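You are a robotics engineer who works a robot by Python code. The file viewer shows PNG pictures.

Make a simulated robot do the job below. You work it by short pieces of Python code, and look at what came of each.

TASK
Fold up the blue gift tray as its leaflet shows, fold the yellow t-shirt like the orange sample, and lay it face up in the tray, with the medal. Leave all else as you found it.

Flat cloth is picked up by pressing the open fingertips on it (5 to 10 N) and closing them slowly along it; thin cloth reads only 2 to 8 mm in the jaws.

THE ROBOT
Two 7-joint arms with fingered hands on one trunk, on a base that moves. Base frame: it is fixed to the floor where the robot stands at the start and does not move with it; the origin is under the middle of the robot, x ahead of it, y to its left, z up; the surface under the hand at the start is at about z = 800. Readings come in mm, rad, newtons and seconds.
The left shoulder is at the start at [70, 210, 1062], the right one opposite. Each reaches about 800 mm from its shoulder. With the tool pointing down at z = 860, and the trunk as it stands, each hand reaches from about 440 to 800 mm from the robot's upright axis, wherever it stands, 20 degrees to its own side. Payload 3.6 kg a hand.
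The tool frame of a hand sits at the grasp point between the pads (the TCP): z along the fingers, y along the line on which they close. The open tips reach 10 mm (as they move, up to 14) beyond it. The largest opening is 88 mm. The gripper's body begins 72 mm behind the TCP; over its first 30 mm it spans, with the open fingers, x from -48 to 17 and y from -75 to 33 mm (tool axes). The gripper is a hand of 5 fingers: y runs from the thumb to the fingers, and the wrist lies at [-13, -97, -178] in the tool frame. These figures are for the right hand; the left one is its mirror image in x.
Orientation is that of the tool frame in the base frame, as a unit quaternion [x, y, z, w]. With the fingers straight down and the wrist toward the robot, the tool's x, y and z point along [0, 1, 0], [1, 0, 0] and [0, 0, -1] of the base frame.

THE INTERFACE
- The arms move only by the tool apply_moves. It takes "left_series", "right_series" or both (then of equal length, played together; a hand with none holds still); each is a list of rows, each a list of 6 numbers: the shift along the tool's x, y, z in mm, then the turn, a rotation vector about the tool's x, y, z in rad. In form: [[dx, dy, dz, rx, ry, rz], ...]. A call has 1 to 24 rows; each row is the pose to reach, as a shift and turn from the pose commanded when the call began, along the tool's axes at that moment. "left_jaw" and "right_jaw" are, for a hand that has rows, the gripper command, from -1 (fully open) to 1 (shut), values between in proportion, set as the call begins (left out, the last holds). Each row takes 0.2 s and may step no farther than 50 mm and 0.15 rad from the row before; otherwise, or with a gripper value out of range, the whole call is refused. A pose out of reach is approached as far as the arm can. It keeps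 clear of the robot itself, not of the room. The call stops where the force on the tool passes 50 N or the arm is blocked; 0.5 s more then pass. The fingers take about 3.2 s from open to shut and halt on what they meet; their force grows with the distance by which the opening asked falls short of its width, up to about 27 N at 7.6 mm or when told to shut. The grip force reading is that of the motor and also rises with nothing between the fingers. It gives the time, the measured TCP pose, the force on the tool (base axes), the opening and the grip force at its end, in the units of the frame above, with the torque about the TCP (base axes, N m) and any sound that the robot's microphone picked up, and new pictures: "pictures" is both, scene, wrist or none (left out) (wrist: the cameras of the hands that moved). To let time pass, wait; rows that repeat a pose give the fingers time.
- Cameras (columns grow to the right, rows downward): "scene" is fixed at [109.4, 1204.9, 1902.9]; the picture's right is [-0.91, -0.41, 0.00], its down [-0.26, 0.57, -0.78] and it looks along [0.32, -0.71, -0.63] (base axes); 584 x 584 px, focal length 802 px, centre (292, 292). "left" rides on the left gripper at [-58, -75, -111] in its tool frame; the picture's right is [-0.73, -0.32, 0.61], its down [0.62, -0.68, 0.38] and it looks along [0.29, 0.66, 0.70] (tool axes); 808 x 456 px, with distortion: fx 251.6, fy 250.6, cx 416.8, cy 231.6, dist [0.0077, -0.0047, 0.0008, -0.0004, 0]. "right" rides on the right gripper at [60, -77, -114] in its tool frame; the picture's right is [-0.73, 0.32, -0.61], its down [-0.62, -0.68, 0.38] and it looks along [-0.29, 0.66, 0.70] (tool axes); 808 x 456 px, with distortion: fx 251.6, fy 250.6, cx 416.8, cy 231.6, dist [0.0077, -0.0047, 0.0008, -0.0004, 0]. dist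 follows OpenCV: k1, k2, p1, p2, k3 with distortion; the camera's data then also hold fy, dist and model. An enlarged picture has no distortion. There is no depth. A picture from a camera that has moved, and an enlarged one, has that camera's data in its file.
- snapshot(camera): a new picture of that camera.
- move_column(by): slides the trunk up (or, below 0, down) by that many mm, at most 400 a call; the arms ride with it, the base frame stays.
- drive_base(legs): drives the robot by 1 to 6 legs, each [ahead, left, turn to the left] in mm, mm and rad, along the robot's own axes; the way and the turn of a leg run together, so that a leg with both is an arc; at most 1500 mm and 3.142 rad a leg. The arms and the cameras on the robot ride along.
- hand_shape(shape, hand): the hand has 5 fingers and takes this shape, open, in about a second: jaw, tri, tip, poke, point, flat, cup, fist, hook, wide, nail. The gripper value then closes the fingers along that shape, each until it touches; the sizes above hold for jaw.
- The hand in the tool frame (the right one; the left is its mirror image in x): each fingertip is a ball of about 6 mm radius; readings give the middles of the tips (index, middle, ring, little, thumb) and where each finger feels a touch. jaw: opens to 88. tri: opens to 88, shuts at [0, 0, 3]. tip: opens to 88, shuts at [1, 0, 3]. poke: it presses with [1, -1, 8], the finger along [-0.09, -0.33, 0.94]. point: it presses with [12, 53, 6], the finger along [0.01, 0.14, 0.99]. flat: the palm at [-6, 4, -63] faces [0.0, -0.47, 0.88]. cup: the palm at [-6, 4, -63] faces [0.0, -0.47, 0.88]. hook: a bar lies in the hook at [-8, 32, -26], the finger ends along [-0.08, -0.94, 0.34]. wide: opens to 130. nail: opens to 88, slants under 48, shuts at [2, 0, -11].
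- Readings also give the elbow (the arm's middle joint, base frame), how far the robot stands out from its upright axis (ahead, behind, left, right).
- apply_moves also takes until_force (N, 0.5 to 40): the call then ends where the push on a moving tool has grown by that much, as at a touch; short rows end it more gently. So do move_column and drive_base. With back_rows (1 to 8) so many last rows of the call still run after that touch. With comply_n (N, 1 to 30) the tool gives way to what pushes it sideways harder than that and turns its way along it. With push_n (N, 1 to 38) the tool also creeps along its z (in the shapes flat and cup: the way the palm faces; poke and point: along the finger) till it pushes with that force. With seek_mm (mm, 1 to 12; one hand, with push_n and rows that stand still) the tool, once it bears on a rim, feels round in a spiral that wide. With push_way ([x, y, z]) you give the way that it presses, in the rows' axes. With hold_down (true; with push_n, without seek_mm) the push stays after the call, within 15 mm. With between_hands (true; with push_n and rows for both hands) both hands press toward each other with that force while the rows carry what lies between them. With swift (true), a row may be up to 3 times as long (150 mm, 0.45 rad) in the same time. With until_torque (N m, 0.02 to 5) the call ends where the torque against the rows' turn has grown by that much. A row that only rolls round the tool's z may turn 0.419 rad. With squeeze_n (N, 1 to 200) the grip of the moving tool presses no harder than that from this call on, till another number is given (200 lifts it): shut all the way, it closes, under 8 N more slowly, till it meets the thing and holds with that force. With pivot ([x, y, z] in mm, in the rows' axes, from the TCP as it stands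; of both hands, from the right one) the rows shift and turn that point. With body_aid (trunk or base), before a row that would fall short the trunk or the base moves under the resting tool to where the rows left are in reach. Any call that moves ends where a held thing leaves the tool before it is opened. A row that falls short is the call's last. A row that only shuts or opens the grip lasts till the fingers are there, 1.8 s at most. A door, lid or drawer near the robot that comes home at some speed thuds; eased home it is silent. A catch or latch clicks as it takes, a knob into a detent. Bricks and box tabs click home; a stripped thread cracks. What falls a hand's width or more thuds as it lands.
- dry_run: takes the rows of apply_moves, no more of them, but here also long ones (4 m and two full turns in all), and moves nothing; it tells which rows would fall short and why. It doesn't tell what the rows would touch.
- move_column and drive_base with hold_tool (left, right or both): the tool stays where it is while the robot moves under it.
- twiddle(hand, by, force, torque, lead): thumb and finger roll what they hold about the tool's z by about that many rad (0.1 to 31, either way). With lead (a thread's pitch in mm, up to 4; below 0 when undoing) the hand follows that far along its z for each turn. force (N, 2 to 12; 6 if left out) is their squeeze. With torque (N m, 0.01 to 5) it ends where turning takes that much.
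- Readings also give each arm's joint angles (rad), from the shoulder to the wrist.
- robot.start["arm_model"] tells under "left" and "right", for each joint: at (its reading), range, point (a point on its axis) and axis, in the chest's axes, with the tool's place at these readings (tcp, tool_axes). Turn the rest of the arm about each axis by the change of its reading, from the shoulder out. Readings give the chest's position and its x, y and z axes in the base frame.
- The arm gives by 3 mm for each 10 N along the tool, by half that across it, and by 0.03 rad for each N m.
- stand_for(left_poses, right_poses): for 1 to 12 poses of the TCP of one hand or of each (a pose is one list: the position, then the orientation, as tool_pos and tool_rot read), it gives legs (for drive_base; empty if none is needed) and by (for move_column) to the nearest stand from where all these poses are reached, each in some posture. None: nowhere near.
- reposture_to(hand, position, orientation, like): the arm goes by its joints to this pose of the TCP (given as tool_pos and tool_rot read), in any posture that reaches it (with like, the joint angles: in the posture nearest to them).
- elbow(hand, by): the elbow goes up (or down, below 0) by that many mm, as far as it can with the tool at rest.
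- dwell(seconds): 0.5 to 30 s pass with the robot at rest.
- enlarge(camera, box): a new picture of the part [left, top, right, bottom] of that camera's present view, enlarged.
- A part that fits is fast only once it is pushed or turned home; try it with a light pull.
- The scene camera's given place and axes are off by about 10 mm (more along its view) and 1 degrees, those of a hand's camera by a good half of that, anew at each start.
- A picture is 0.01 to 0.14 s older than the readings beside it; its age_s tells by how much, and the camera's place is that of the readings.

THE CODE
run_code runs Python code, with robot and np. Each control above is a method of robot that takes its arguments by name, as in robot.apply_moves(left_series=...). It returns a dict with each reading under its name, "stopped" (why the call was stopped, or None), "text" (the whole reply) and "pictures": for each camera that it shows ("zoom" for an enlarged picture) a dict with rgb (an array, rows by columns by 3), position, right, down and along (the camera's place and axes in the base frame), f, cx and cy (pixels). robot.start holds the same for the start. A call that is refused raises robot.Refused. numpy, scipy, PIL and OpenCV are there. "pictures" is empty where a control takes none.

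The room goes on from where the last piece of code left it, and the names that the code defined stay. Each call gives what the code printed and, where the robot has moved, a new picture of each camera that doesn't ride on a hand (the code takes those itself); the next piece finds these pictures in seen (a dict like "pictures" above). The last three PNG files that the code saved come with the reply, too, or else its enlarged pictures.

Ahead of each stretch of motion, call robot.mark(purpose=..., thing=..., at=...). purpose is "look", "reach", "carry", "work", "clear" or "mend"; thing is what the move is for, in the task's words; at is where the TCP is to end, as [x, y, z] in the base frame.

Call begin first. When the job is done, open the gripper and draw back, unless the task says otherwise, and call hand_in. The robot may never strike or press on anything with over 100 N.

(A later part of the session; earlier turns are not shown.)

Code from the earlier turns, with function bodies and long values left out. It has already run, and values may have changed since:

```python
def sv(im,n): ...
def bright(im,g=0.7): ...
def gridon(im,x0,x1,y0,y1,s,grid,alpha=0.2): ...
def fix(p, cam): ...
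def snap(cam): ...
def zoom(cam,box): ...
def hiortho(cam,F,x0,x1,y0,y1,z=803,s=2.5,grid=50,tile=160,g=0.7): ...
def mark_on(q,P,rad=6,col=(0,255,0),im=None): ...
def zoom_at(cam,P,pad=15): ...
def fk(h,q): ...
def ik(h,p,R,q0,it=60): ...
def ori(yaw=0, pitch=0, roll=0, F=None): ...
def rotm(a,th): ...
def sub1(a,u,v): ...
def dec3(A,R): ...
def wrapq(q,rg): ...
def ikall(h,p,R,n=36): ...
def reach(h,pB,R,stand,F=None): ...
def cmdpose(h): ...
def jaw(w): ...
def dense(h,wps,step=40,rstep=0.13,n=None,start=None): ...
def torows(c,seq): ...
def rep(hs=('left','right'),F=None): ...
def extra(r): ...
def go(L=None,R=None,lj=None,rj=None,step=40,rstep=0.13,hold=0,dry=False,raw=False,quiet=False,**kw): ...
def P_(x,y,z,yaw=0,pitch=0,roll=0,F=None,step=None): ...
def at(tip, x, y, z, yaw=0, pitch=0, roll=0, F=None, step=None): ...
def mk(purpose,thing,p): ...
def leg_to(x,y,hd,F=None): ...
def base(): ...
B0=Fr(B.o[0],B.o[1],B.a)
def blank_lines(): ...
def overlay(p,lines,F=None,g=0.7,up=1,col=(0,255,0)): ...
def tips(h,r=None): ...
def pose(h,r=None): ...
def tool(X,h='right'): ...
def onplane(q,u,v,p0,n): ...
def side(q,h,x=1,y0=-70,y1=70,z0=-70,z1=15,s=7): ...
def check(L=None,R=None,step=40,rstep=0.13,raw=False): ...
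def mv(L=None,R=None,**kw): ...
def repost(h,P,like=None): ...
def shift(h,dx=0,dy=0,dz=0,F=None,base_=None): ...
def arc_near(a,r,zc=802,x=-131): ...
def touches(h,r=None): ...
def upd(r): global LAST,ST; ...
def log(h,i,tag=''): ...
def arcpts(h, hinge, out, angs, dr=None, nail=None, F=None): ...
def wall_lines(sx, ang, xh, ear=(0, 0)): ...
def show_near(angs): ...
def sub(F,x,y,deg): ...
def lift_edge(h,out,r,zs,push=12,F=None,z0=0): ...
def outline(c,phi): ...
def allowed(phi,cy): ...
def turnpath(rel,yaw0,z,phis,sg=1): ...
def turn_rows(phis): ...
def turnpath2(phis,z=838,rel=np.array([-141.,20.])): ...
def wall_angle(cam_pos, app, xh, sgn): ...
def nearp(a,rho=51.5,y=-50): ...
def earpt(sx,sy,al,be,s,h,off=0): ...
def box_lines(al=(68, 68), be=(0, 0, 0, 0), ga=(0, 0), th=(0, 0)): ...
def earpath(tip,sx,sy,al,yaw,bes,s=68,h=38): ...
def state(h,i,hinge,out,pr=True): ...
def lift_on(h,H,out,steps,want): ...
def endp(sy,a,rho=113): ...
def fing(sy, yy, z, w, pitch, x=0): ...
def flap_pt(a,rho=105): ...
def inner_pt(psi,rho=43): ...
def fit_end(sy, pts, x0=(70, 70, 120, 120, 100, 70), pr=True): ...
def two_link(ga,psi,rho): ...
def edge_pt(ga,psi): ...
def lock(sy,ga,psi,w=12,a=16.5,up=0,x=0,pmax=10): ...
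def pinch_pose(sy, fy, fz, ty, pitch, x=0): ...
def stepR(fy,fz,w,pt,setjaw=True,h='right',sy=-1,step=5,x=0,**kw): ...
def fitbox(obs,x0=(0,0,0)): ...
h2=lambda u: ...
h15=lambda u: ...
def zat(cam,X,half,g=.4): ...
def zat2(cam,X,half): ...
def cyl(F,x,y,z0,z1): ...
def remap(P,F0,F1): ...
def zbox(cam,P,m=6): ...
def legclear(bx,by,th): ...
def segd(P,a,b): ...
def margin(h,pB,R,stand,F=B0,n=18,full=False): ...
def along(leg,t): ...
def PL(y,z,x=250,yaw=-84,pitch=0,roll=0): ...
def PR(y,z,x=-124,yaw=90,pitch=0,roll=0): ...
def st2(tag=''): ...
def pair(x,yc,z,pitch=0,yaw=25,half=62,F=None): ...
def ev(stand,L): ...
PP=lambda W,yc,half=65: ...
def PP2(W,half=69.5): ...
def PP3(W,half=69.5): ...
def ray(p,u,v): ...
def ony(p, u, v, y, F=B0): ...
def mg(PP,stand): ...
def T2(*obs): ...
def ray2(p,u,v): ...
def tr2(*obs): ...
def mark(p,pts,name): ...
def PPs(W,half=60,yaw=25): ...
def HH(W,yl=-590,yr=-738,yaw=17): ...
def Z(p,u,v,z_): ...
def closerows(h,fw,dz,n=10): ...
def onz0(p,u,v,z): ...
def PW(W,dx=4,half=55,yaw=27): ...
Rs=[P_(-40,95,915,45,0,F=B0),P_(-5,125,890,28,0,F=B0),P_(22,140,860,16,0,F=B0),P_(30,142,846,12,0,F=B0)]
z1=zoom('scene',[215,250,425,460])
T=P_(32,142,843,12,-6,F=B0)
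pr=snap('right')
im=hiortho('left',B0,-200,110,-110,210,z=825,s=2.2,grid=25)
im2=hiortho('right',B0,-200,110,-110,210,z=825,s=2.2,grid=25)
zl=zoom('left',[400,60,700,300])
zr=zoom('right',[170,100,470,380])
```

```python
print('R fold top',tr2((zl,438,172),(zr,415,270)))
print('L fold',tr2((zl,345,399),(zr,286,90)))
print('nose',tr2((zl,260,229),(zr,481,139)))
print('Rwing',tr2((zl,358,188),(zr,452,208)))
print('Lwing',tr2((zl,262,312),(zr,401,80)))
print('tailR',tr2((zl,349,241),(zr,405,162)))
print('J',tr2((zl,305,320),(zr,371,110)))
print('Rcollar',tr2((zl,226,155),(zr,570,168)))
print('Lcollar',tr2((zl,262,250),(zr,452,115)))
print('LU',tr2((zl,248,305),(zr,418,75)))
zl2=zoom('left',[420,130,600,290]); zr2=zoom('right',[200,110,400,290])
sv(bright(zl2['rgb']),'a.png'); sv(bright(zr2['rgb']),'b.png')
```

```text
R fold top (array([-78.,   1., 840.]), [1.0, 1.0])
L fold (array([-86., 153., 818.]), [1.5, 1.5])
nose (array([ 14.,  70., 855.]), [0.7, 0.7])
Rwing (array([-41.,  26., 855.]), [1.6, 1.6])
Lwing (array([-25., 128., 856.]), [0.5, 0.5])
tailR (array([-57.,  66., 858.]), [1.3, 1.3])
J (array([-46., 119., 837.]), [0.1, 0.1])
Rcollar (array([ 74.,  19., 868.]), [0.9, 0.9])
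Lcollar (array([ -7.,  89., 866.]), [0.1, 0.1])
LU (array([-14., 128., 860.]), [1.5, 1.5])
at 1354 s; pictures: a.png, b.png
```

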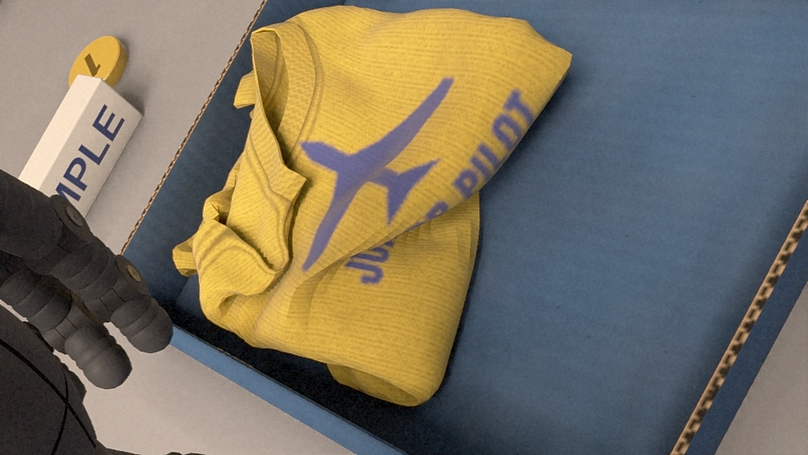

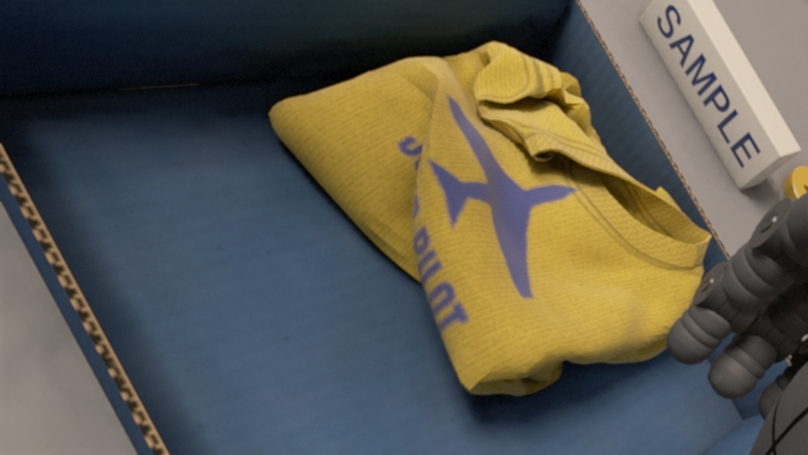

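```python
im=hiortho('scene',B0,-180,100,-520,-260,z=820,s=2.5,grid=25); 
im2=hiortho('left',B0,-180,100,-60,200,z=853,s=2.5,grid=25)
sv(np.hstack([im,im2]),'c.png')
im3=hiortho('left',B0,-180,100,-520,-260,z=820,s=2.5,grid=25); sv(im3,'a.png')
import glob,os
print(sorted(glob.glob('*.png'),key=os.path.getmtime)[-10:])
```

```text
['zs.png', 'z.png', 'zl.png', 'z0.png', 'h0.png', 'hands.png', 'o.png', 'b.png', 'c.png', 'a.png']
at 1354 s; pictures: c.png, a.png
```

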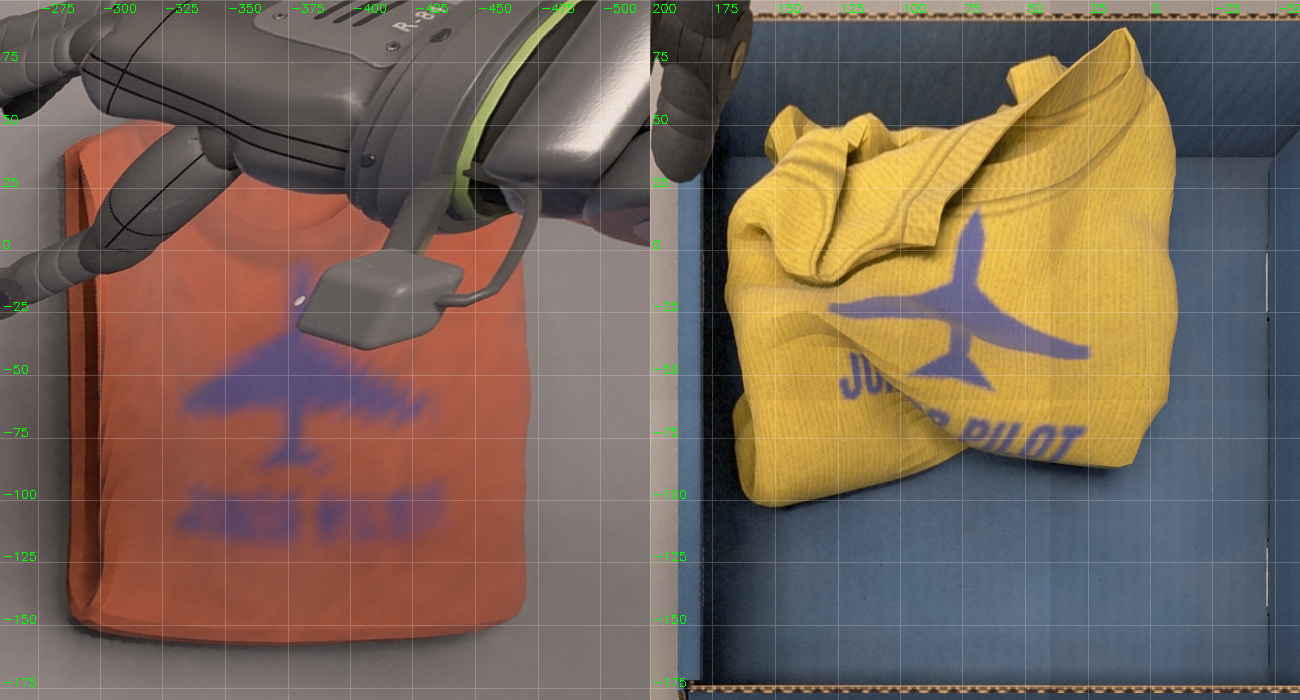

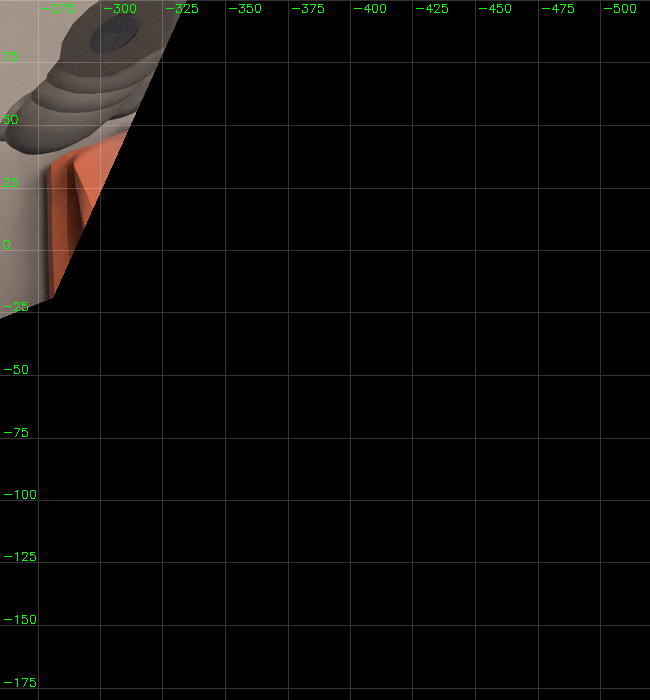

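```python
Rs=[P_(-120,10,900,27,-5,F=B0),P_(-120,18,838,27,-10,F=B0),P_(-95,18,836,27,-18,F=B0),P_(-66,18,833,27,-20,F=B0)]
Ls=[P_(-115,150,915,-27,-5,F=B0),P_(-105,136,870,-27,-10,F=B0),P_(-85,135,850,-27,-15,F=B0),P_(-74,135,834,-27,-15,F=B0)]
mk('reach','yellow t-shirt, corners of the cross fold',P_(-66,18,820,F=B0))
mv(L=Ls,R=Rs,lj=jaw(42),rj=jaw(44),step=16,quiet=True); rep(F=B0)
print(np.round(B0.l(tips('right'))),np.round(B0.l(tips('left'))))
zl=zoom('left',[370,40,690,340]); zr=zoom('right',[180,40,520,400])
sv(bright(zl['rgb']),'a.png'); sv(bright(zr['rgb']),'b.png')
```

```text
L tcp [-74.3 134.5 834.3] y [ 0.86 -0.44  0.26] z [ 0.23 -0.12 -0.97] F [-0.1  0.7  0.9] w 41.1 g 0.0 q [ 1.    0.72 -1.74  1.76 -0.04 -0.67  1.43]
R tcp [-65.2  16.7 833.4] y [0.84 0.42 0.34] z [ 0.31  0.15 -0.94] F [0.4 0.3 0.3] w 43.2 g 0.1 q [ 0.82  0.6  -1.54  1.69 -0.14 -0.7   1.34]
[[-43.  34. 840.]
 [-37.  21. 840.]
 [-32.   8. 843.]
 [-27.  -4. 853.]
 [-89.   5. 822.]] [[-53. 118. 838.]
 [-45. 130. 838.]
 [-41. 144. 841.]
 [-35. 155. 852.]
 [-97. 146. 826.]]
at 1358 s; pictures: scene, a.png, b.png
```

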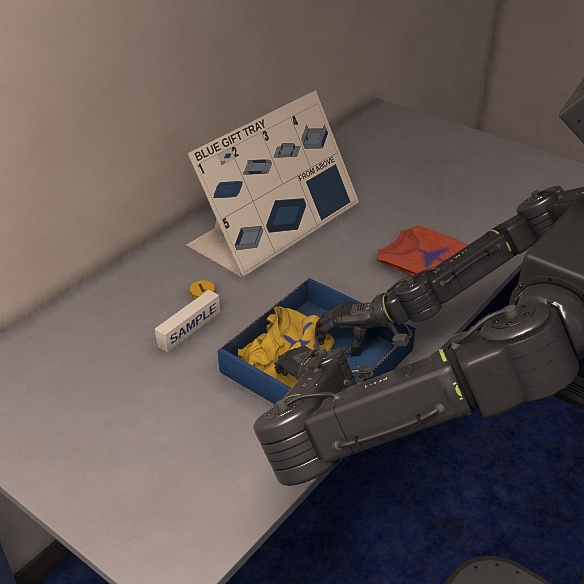

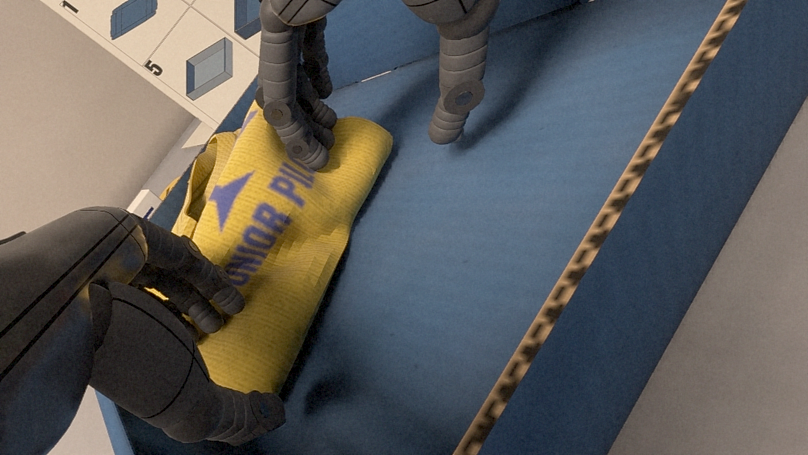

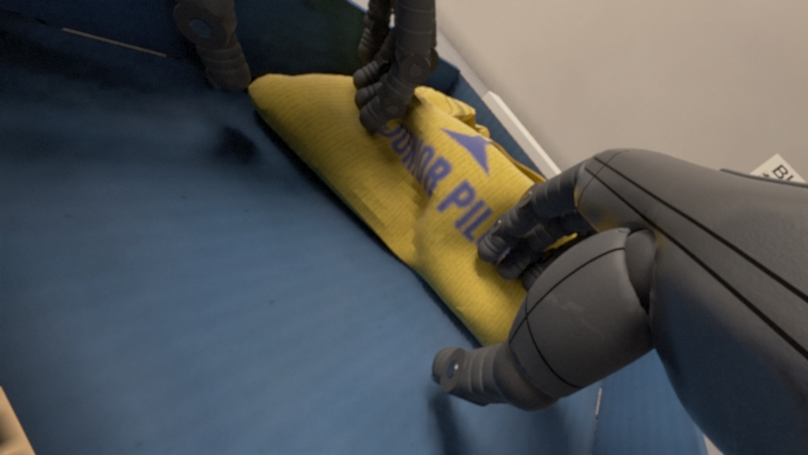

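```python
print(onz0(zl,385,160,810),onz0(zl,392,138,812),onz0(zl,283,385,812),onz0(zl,350,235,808))
mk('work','yellow t-shirt, pinch the cross fold',P_(-52,20,813,F=B0))
Lt=P_(-71,134,817,-27,-13,F=B0); Rt=P_(-56,19,818,27,-16,F=B0)
go(L=[Lt],R=[Rt],step=4,hold=1,quiet=True)
print(np.round(B0.l(tips('right'))),np.round(B0.l(tips('left'))),np.round(LAST['left_ft_force'],1),np.round(LAST['right_ft_force'],1))
def crow(h,fw,dz,n=12,m=8):
    p,Rr=cmdpose(h); y=Rr.as_matrix()[:,1].copy(); y[2]=0; y/=np.linalg.norm(y)
    return [(p+(y*fw+np.array([0,0,dz]))*min(1,(i+1)/m),Rr) for i in range(n)]
go(L=crow('left',4,-5),R=crow('right',6,-6),raw=True,lj=1,rj=1,quiet=True); rep(F=B0)
print(np.round(B0.l(tips('right'))),np.round(B0.l(tips('left'))))
zl=zoom('left',[370,40,690,340]); zr=zoom('right',[180,40,520,400])
sv(bright(zl['rgb']),'a.png'); sv(bright(zr['rgb']),'b.png')
```

```text
[-51.   5. 810.] [-48.  -9. 812.] [-84. 134. 812.] [-60.  53. 808.]
[[-35.  37. 824.]
 [-28.  24. 825.]
 [-23.  12. 828.]
 [-17.  -0. 838.]
 [-81.   7. 811.]] [[-50. 117. 822.]
 [-42. 129. 822.]
 [-38. 143. 825.]
 [-32. 154. 835.]
 [-95. 145. 812.]] [0.  1.  5.6] [-1.6 -0.3  7.7]
L tcp [-66.6 130.8 817. ] y [ 0.87 -0.44  0.24] z [ 0.21 -0.11 -0.97] F [-0.6  0.4 10.3] w 2.0 g 27.0 q [ 1.01  0.67 -1.78  1.66 -0.01 -0.63  1.44]
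R tcp [-50.7  22.6 815.9] y [0.85 0.44 0.28] z [ 0.25  0.12 -0.96] F [1.1 1.  8.7] w 0.0 g 26.9 q [ 0.88  0.52 -1.6   1.55 -0.02 -0.65  1.3 ]
[[-53.  27. 814.]
 [-44.  16. 816.]
 [-39.   1. 817.]
 [-37. -11. 826.]
 [-48.  23. 816.]] [[-58. 122. 816.]
 [-53. 134. 816.]
 [-53. 149. 818.]
 [-48. 162. 828.]
 [-70. 131. 815.]]
at 1364 s; pictures: scene, a.png, b.png
```

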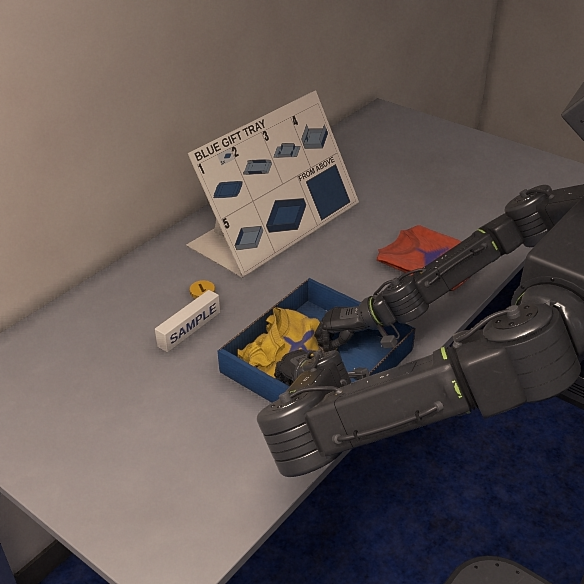

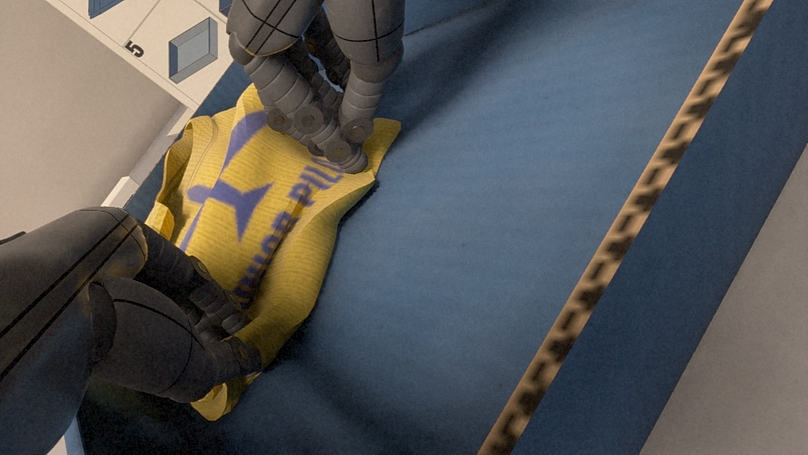

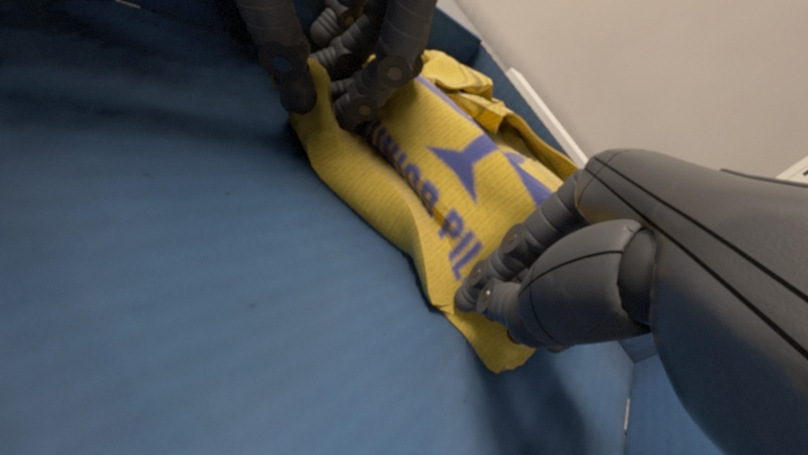

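```python
mk('mend','yellow t-shirt, right corner of the fold',P_(-52,20,815,F=B0))
T=P_(-56,20,838,27,-24,F=B0)
go(R=[P_(-51,22,828,27,-19,F=B0),P_(-53,21,836,27,-22,F=B0)]+[T]*5,raw=True,rj=jaw(44),quiet=True)
zl=zoom('left',[370,40,690,340])
r=go(R=[P_(-56,20,817,27,-24,F=B0)],step=4,until_force=5,quiet=True)
print(np.round(B0.l(tips('right'))),np.round(LAST['right_ft_force'],1))
zl=zoom('left',[370,40,690,340]); zr=zoom('right',[180,40,520,400])
sv(bright(zl['rgb']),'a.png'); sv(bright(zr['rgb']),'b.png')
```

```text
> right_touch: [-, -, -, -, [3.3, -31.6, 10.6]]
  > right joints allow a turn about the tool's z of: [1.396, -5.411]
  > stopped in row 5 (right hand): the force on the tool changed by as much as was asked; the commanded pose now lies on the row's line, as far along as the tool got
STOPPED stopped in row 5 (right hand): the force on the tool changed by as much as was asked; the commanded pose now lies on the row's line, as far along as the tool got
[[-34.  36. 832.]
 [-28.  24. 833.]
 [-22.  12. 836.]
 [-19.  -0. 846.]
 [-78.   8. 811.]] [0.4 0.2 3.3]
at 1369 s; pictures: scene, a.png, b.png
```

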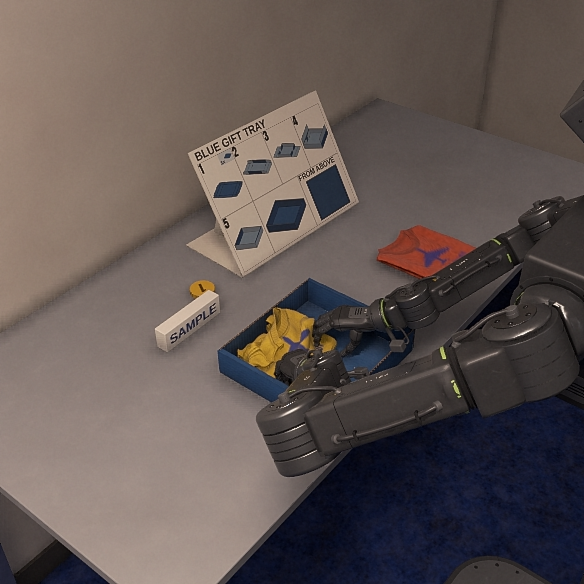

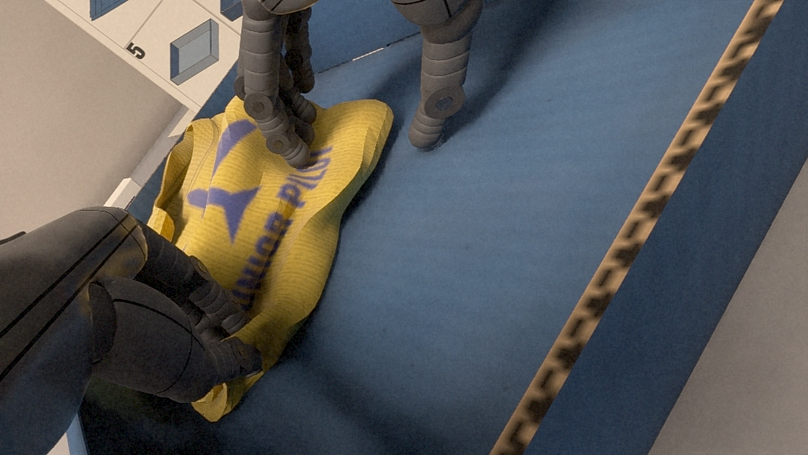

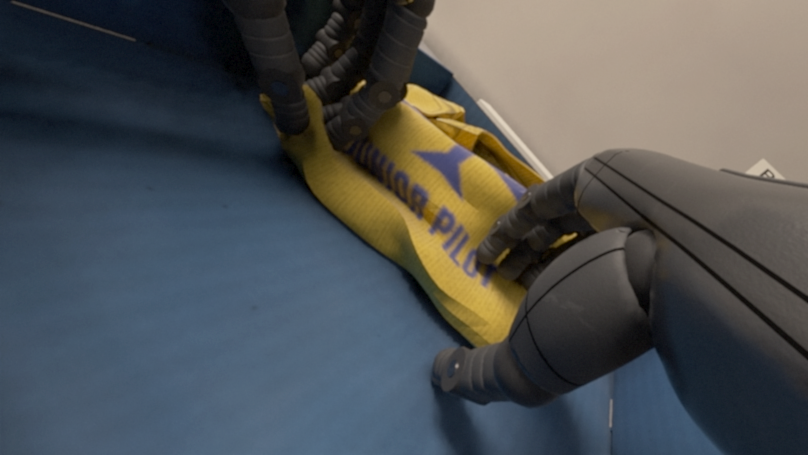

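```python
go(R=crow('right',8,-8,n=12,m=8),raw=True,rj=1,quiet=True); rep(F=B0)
print(np.round(B0.l(tips('right'))))
zl=zoom('left',[370,40,690,340]); zr=zoom('right',[180,40,520,400])
sv(bright(zl['rgb']),'a.png'); sv(bright(zr['rgb']),'b.png')
```

```text
L tcp [-65.8 130.6 818.3] y [ 0.86 -0.44  0.24] z [ 0.21 -0.11 -0.97] F [0.1 0.5 4.2] w 1.7 g 27.0 q [ 1.01  0.67 -1.77  1.67 -0.01 -0.63  1.44]
R tcp [-48.8  24.6 818.1] y [0.82 0.41 0.4 ] z [ 0.36  0.18 -0.91] F [0.8 1.9 5.7] w 0.0 g 26.8 q [ 0.74  0.54 -1.48  1.56 -0.3  -0.61  1.41]
[[-47.  32. 815.]
 [-40.  18. 816.]
 [-41.   3. 817.]
 [-37.  -9. 827.]
 [-54.  23. 811.]]
at 1373 s; pictures: scene, a.png, b.png
```

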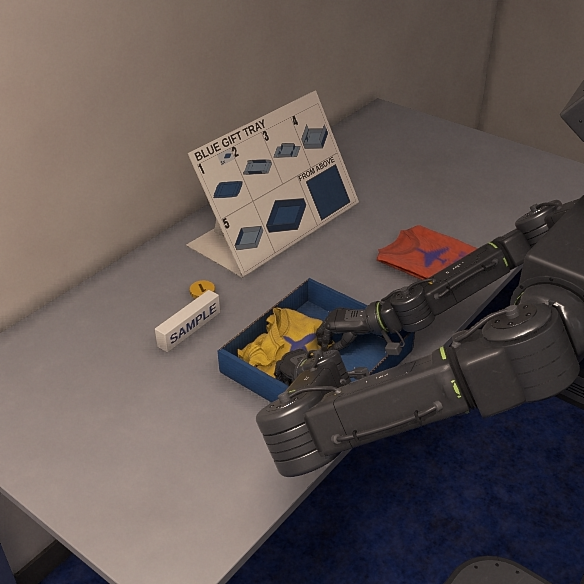

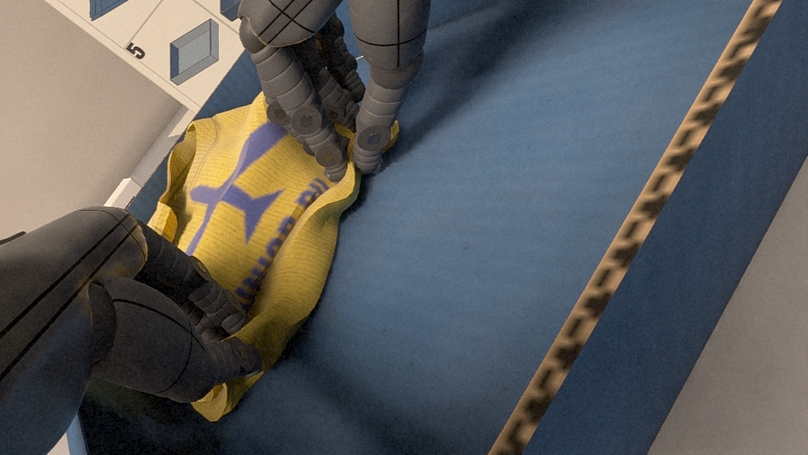

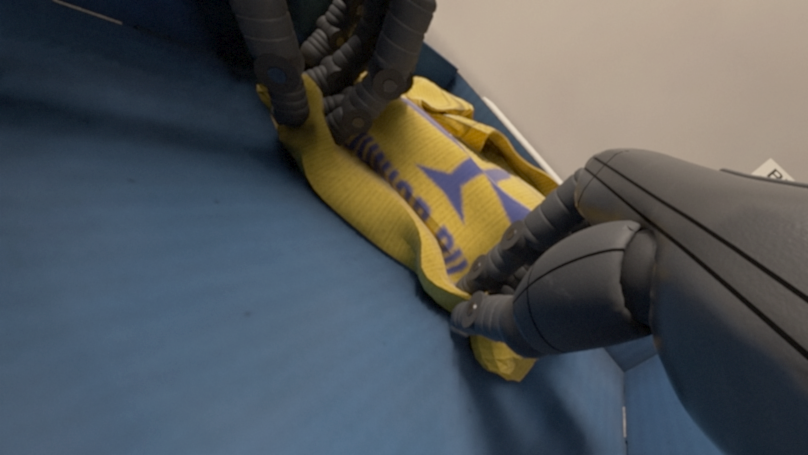

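```python
def PQ(W,yl=131,yr=21): return dict(L=[P_(x+dl,yl,z,-27,pt,F=B0) for x,dl,z,pt in W],R=[P_(x,yr,z,27,pt,F=B0) for x,dl,z,pt in W])
a=PQ([(-54,-10,855,-15),(-60,-2,895,-10),(-62,2,930,-5)])
mk('work','yellow t-shirt, draw it out to length',P_(-130,21,828,F=B0))
mv(**a,step=10,quiet=True); rep(F=B0)
zl=zoom('left',[370,40,690,340]); zr=zoom('right',[180,40,520,400])
sv(bright(zl['rgb']),'a.png'); sv(bright(zr['rgb']),'b.png')
z1=zoom('scene',[215,260,385,430]); sv(bright(z1['rgb']),'c.png')
```

```text
L tcp [-60.2 131.3 929.3] y [ 0.89 -0.46  0.09] z [ 0.08 -0.04 -1.  ] F [ 0.7  0.5 -0.7] w 1.4 g 26.7 q [ 1.4   0.72 -1.87  1.89  0.59 -0.79  1.17]
R tcp [-61.7  19.8 929.5] y [0.89 0.45 0.09] z [ 0.08  0.04 -1.  ] F [ 1.1  0.5 -0.5] w 0.0 g 26.9 q [ 1.2   0.6  -1.61  1.84  0.57 -0.96  1.05]
at 1378 s; pictures: scene, a.png, b.png, c.png
```

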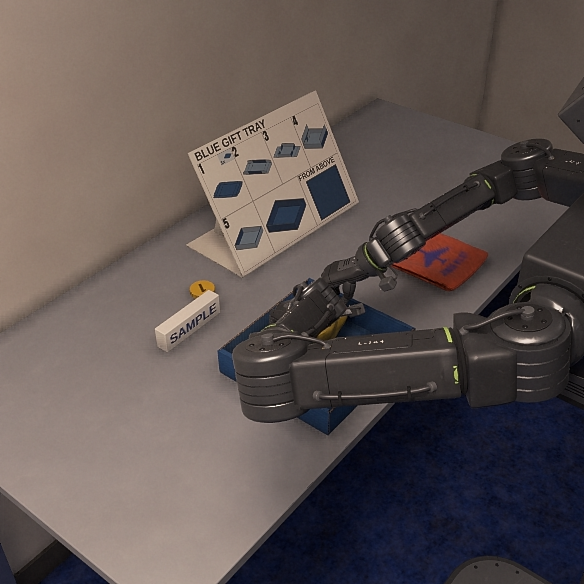

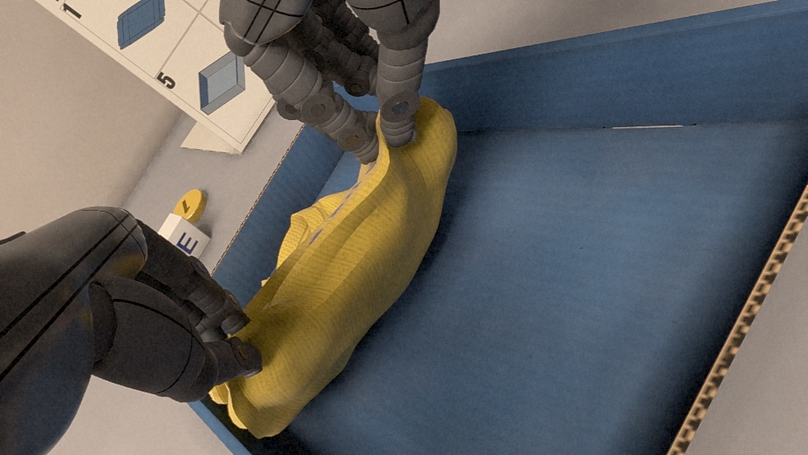

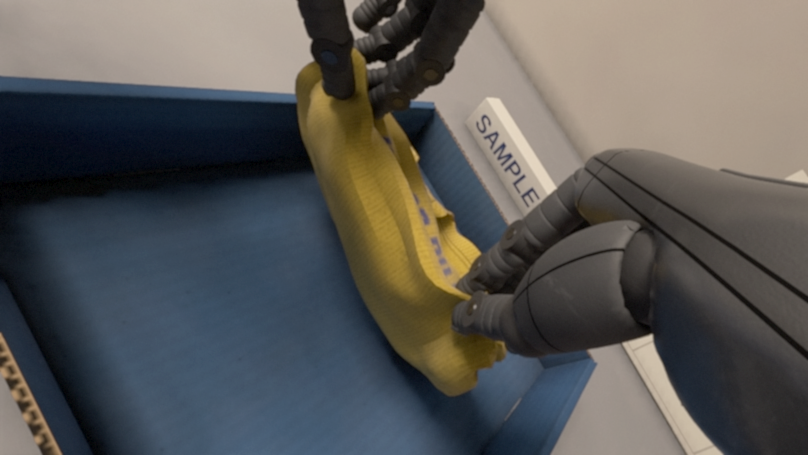

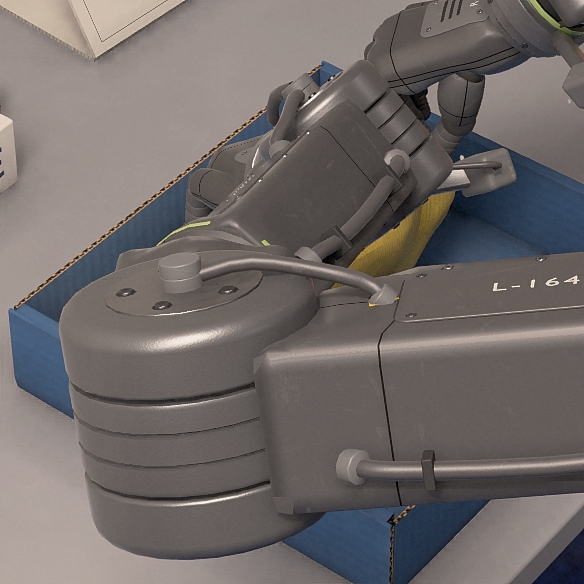

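```python
a=PQ([(-88,2,912,-3),(-110,2,885,0),(-122,2,858,3)],yl=128,yr=18)
mv(**a,step=10,quiet=True); rep(F=B0)
zl=zoom('left',[370,40,690,340]); zr=zoom('right',[240,40,560,400])
sv(bright(zl['rgb']),'a.png'); sv(bright(zr['rgb']),'b.png')
z1=zoom('scene',[215,260,385,430]); sv(bright(z1['rgb']),'c.png')
```

```text
L tcp [-119.3  127.7  858. ] y [ 0.89 -0.45 -0.06] z [-0.05  0.03 -1.  ] F [0.7 1.  0.1] w 1.4 g 26.6 q [ 1.27  0.66 -1.93  1.89  0.53 -0.86  1.24]
R tcp [-122.3   18.5  858.2] y [ 0.89  0.45 -0.06] z [-0.05 -0.02 -1.  ] F [ 1.1  0.4 -1.4] w 0.0 g 26.8 q [ 1.08  0.57 -1.69  1.85  0.52 -1.    1.11]
at 1380 s; pictures: scene, a.png, b.png, c.png
```

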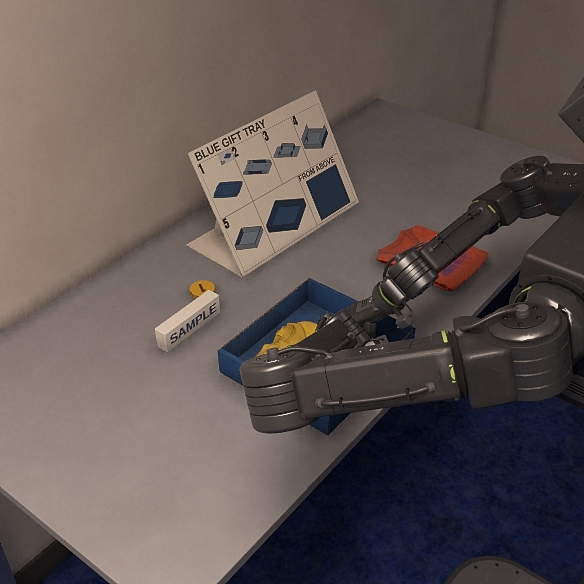

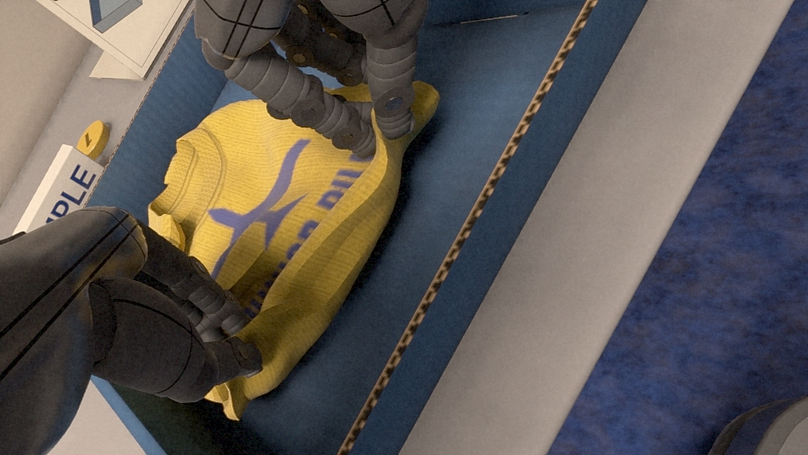

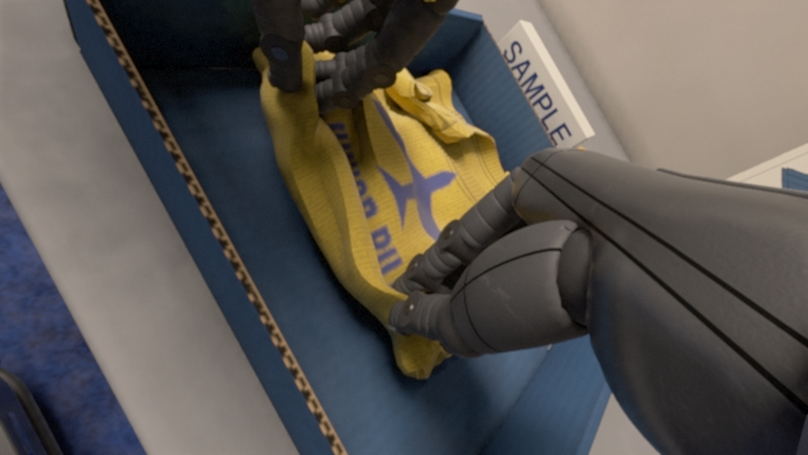

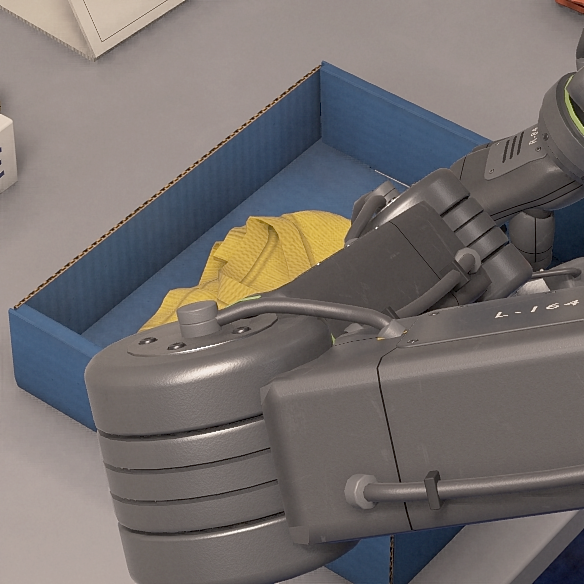

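```python
a=PQ([(-127,0,840,4),(-129,0,822,5)],yl=128,yr=18)
mv(**a,step=9,quiet=True)
mk('clear','yellow t-shirt',P_(-110,-40,990,F=B0))
go(L=[a['L'][-1]]*6,R=[a['R'][-1]]*6,raw=True,lj=jaw(26),rj=jaw(26),quiet=True)
print(np.round(LAST['left_ft_force'],1),np.round(LAST['right_ft_force'],1))
mv(L=[P_(-129,128,885,-27,4,F=B0),P_(-115,170,950,-27,0,F=B0),P_(-105,200,995,-27,0,F=B0)],R=[P_(-129,18,885,27,4,F=B0),P_(-115,-15,950,27,0,F=B0),P_(-105,-40,990,27,0,F=B0)],step=22,quiet=True); rep(F=B0)
pl=snap('left'); pr=snap('right')
im=hiortho('left',B0,-200,110,-110,210,z=830,s=2.2,grid=25); im2=hiortho('right',B0,-200,110,-110,210,z=830,s=2.2,grid=25)
sv(np.hstack([im,im2]),'c.png')
zl=zoom('left',[420,80,720,320]); zr=zoom('right',[150,100,450,380])
sv(bright(zl['rgb']),'a.png'); sv(bright(zr['rgb']),'b.png')
```

```text
[0.4 0.4 2.6] [1.5 0.4 1.8]
L tcp [-104.7  200.4  995. ] y [ 0.89 -0.45 -0.01] z [-0.01  0.   -1.  ] F [ 0.2  0.7 -0.1] w 25.2 g 0.0 q [ 1.61  0.99 -1.9   2.13  0.9  -0.86  0.95]
R tcp [-105.1  -40.4  988.8] y [ 0.89  0.45 -0.  ] z [-0.01  0.01 -1.  ] F [ 0.7  0.3 -1.2] w 24.5 g 0.0 q [ 1.32  0.83 -1.58  2.1   0.81 -1.07  0.96]
at 1386 s; pictures: scene, c.png, a.png, b.png
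```

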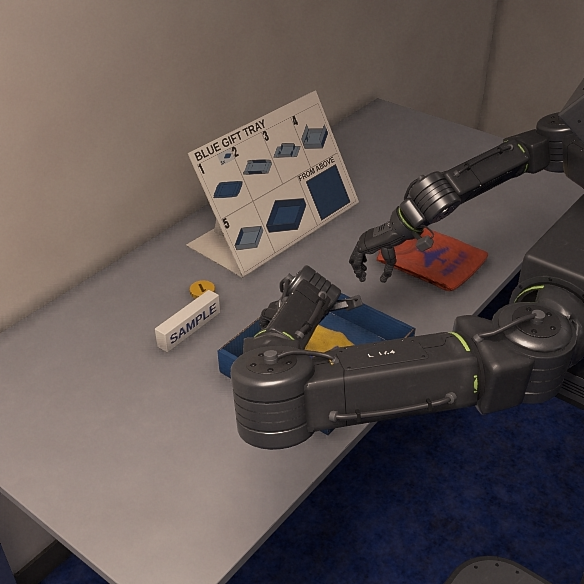

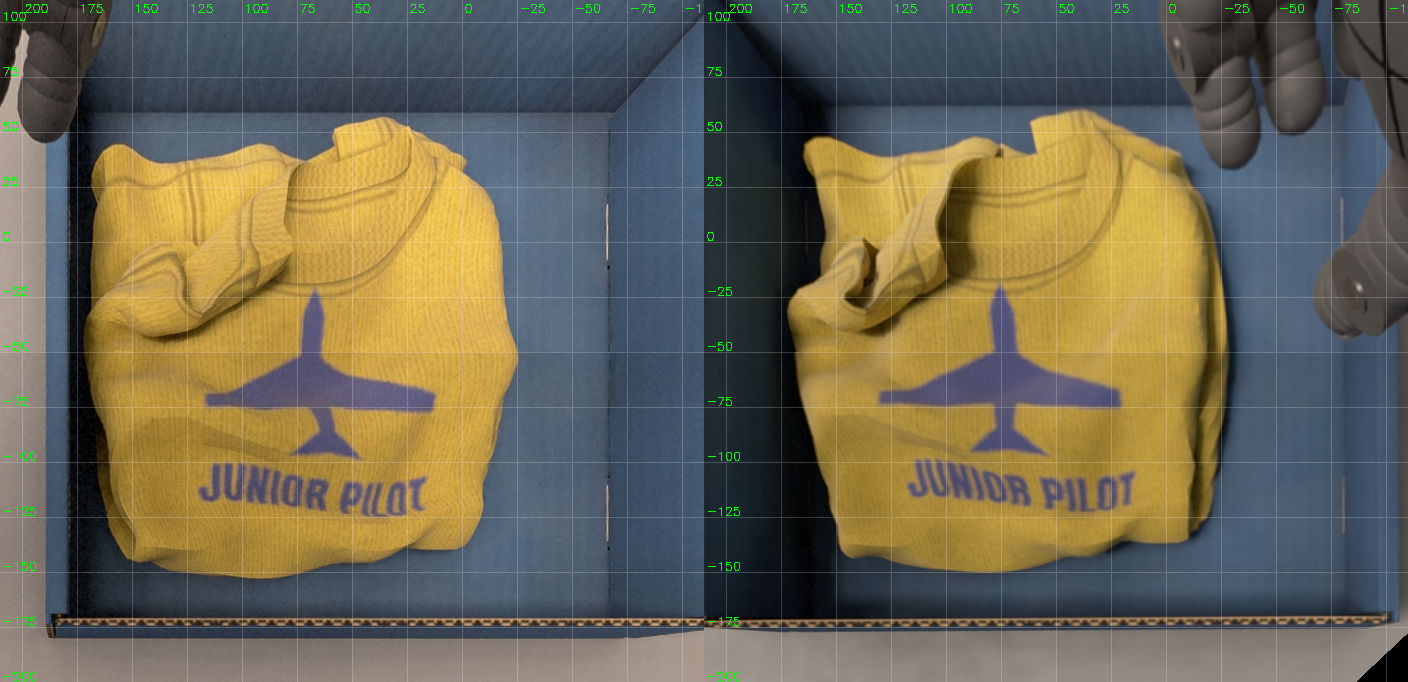

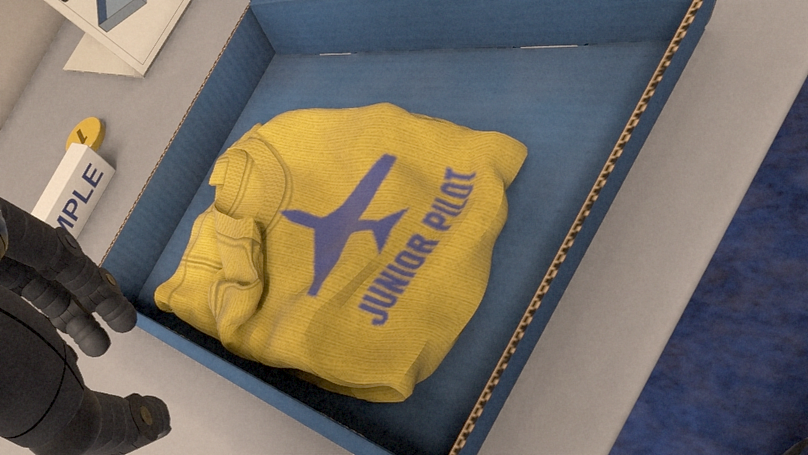

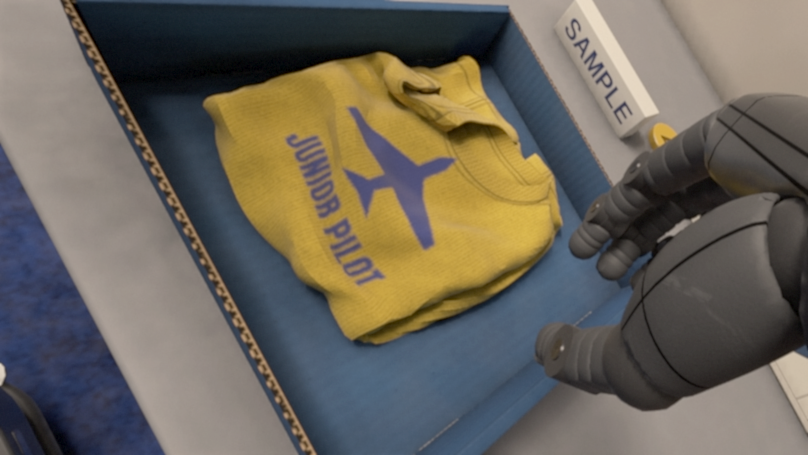

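```python
zl2=zoom('left',[440,170,560,290]); zr2=zoom('right',[260,110,380,210])
sv(bright(zl2['rgb']),'a.png'); sv(bright(zr2['rgb']),'b.png')
print('nose',tr2((zl,282,213),(zr,455,159)))
print('Lwing',tr2((zl,312,294),(zr,352,109)))
print('Rwing',tr2((zl,388,156),(zr,428,247)))
print('tailR',tr2((zl,406,209),(zr,365,215)))
print('hemL',tr2((zl,157,297),(zr,470,57)))
print('R fold',tr2((zl,526,150),(zr,352,338)))
print('L fold',tr2((zl,408,398),(zr,205,102)))
```

```text
nose (array([-28.,  72., 840.]), [1.6, 1.6])
Lwing (array([-79., 119., 846.]), [0.8, 0.8])
Rwing (array([-76.,  20., 840.]), [0.2, 0.2])
tailR (array([-101.,   52.,  841.]), [0.6, 0.6])
hemL (array([ 40., 161., 832.]), [2.1, 2.1])
R fold (array([-133.,   -8.,  816.]), [1.8, 1.8])
L fold (array([-142.,  149.,  823.]), [1.4, 1.4])
at 1386 s; pictures: a.png, b.png
```

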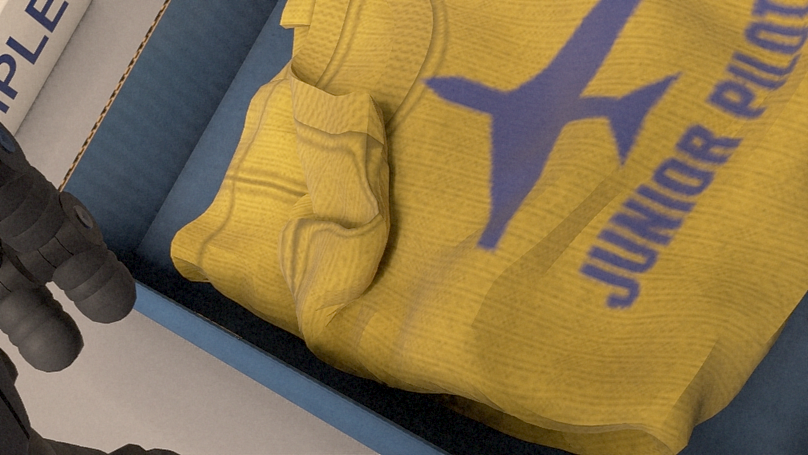

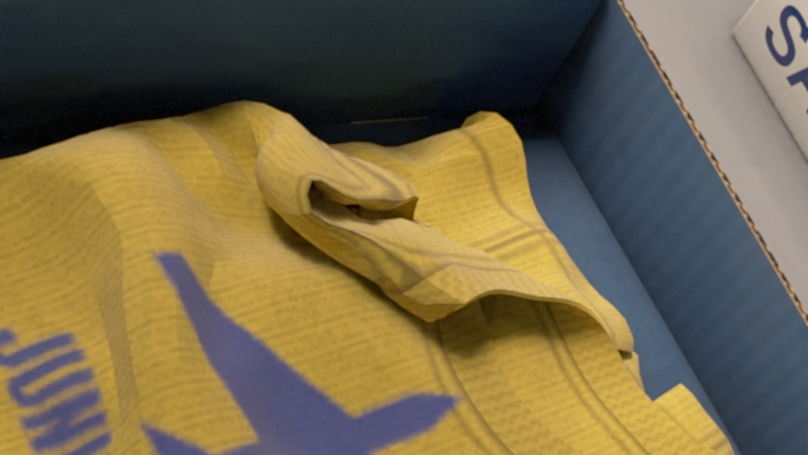

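```python
print('Lcollar',tr2((zl2,386,145),(zr2,430,320)))
print('U',tr2((zl2,385,220),(zr2,305,205)))
print('crease',tr2((zl2,285,235),(zr2,415,200)))
def TH(x,y,z,yaw=30,pitch=-38,w=45):
    p,Rr=P_(x,y,z,yaw,pitch,F=B0)
    return (p-Rr.apply([0,-(w/2+6),2]),Rr)
Rs=[TH(-95,60,910,30,-25),TH(-76,108,866),TH(-72,110,848)]
print(check(None,Rs+[TH(-45,123,846),TH(-20,138,849),TH(26,156,843)],20,0.13,False))
mk('reach','yellow t-shirt, rolled left shoulder',Rs[-1])
mv(R=Rs,L=[P_(-100,225,1000,-27,0,F=B0)],rj=jaw(45),step=18,quiet=True); rep(F=B0); print(np.round(B0.l(tips('right'))))
zl=zoom('left',[430,130,630,310]); zr=zoom('right',[250,150,520,380])
sv(bright(zl['rgb']),'a.png'); sv(bright(zr['rgb']),'b.png')
```

```text
Lcollar (array([-23.,  96., 837.]), [2.8, 2.8])
U (array([-47., 124., 853.]), [2.1, 2.1])
crease (array([  0., 137., 828.]), [1.4, 1.4])
(True, 'every row is in reach')
L tcp [-99.7 225.4 999.9] y [ 0.89 -0.45  0.01] z [ 0.01 -0.   -1.  ] F [ 0.9 -0.1 -0.1] w 25.2 g 0.1 q [ 1.63  1.06 -1.9   2.13  0.94 -0.83  0.86]
R tcp [-53.6 120.8 866.9] y [0.68 0.4  0.61] z [ 0.53  0.3  -0.79] F [0.9 1.  1.1] w 42.8 g 0.1 q [ 0.72  0.36 -1.47  1.55 -0.65 -0.69  1.59]
[[-35. 137. 881.]
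 [-28. 125. 881.]
 [-23. 112. 885.]
 [-21.  98. 894.]
 [-72. 111. 847.]]
at 1389 s; pictures: scene, a.png, b.png
```

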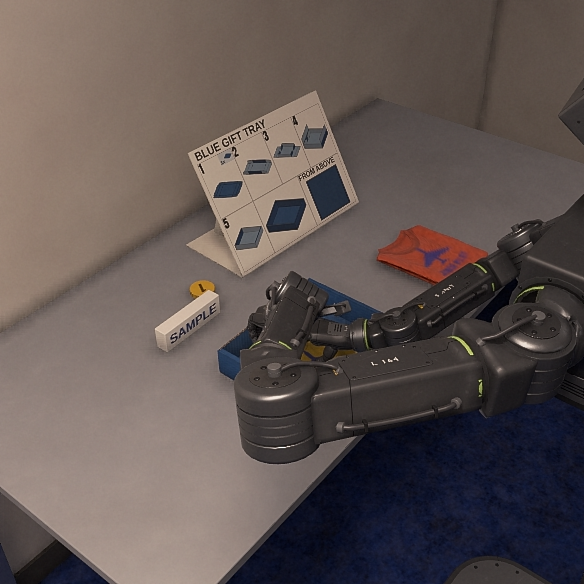

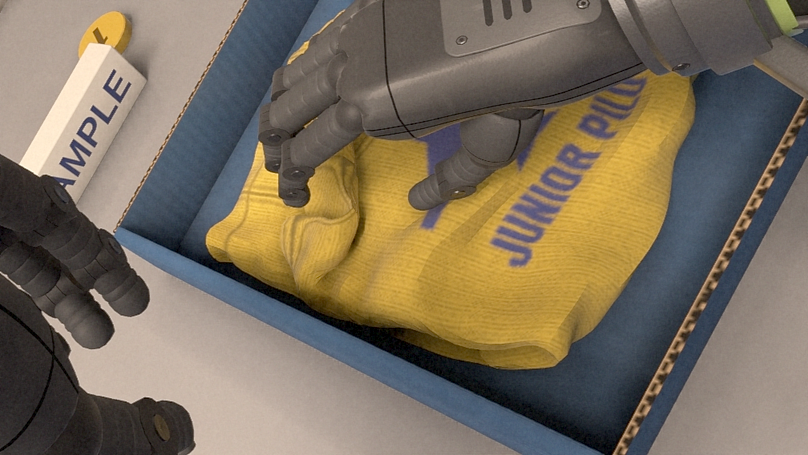

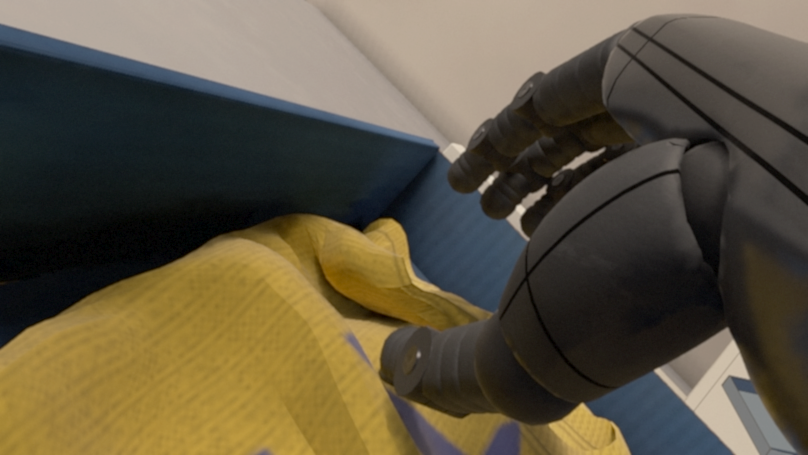

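```python
print(tr2((zl,357,222),(zr,352,285)), tr2((zl,335,275),(zr,322,245)), tr2((zl,208,243),(zr,388,220)))
Rs=[TH(-58,117,836),TH(-45,123,830),TH(-30,130,832),TH(-12,138,842)]
mk('work','yellow t-shirt, turn the left shoulder flat',TH(22,152,836))
mv(R=Rs,step=7,quiet=True); print(np.round(B0.l(tips('right'))),np.round(LAST['right_ft_force'],1))
zl=zoom('left',[430,130,630,310]); zr=zoom('right',[250,150,520,380])
sv(bright(zl['rgb']),'a.png'); sv(bright(zr['rgb']),'b.png')
```

```text
(array([-49., 131., 840.]), [5.7, 5.7]) (array([-45., 153., 835.]), [0.6, 0.6]) (array([ 42., 164., 826.]), [1.9, 1.9])
[[ 25. 165. 875.]
 [ 32. 153. 876.]
 [ 38. 141. 879.]
 [ 40. 126. 888.]
 [-12. 139. 841.]] [0.6 0.5 0.8]
at 1392 s; pictures: scene, a.png, b.png
```

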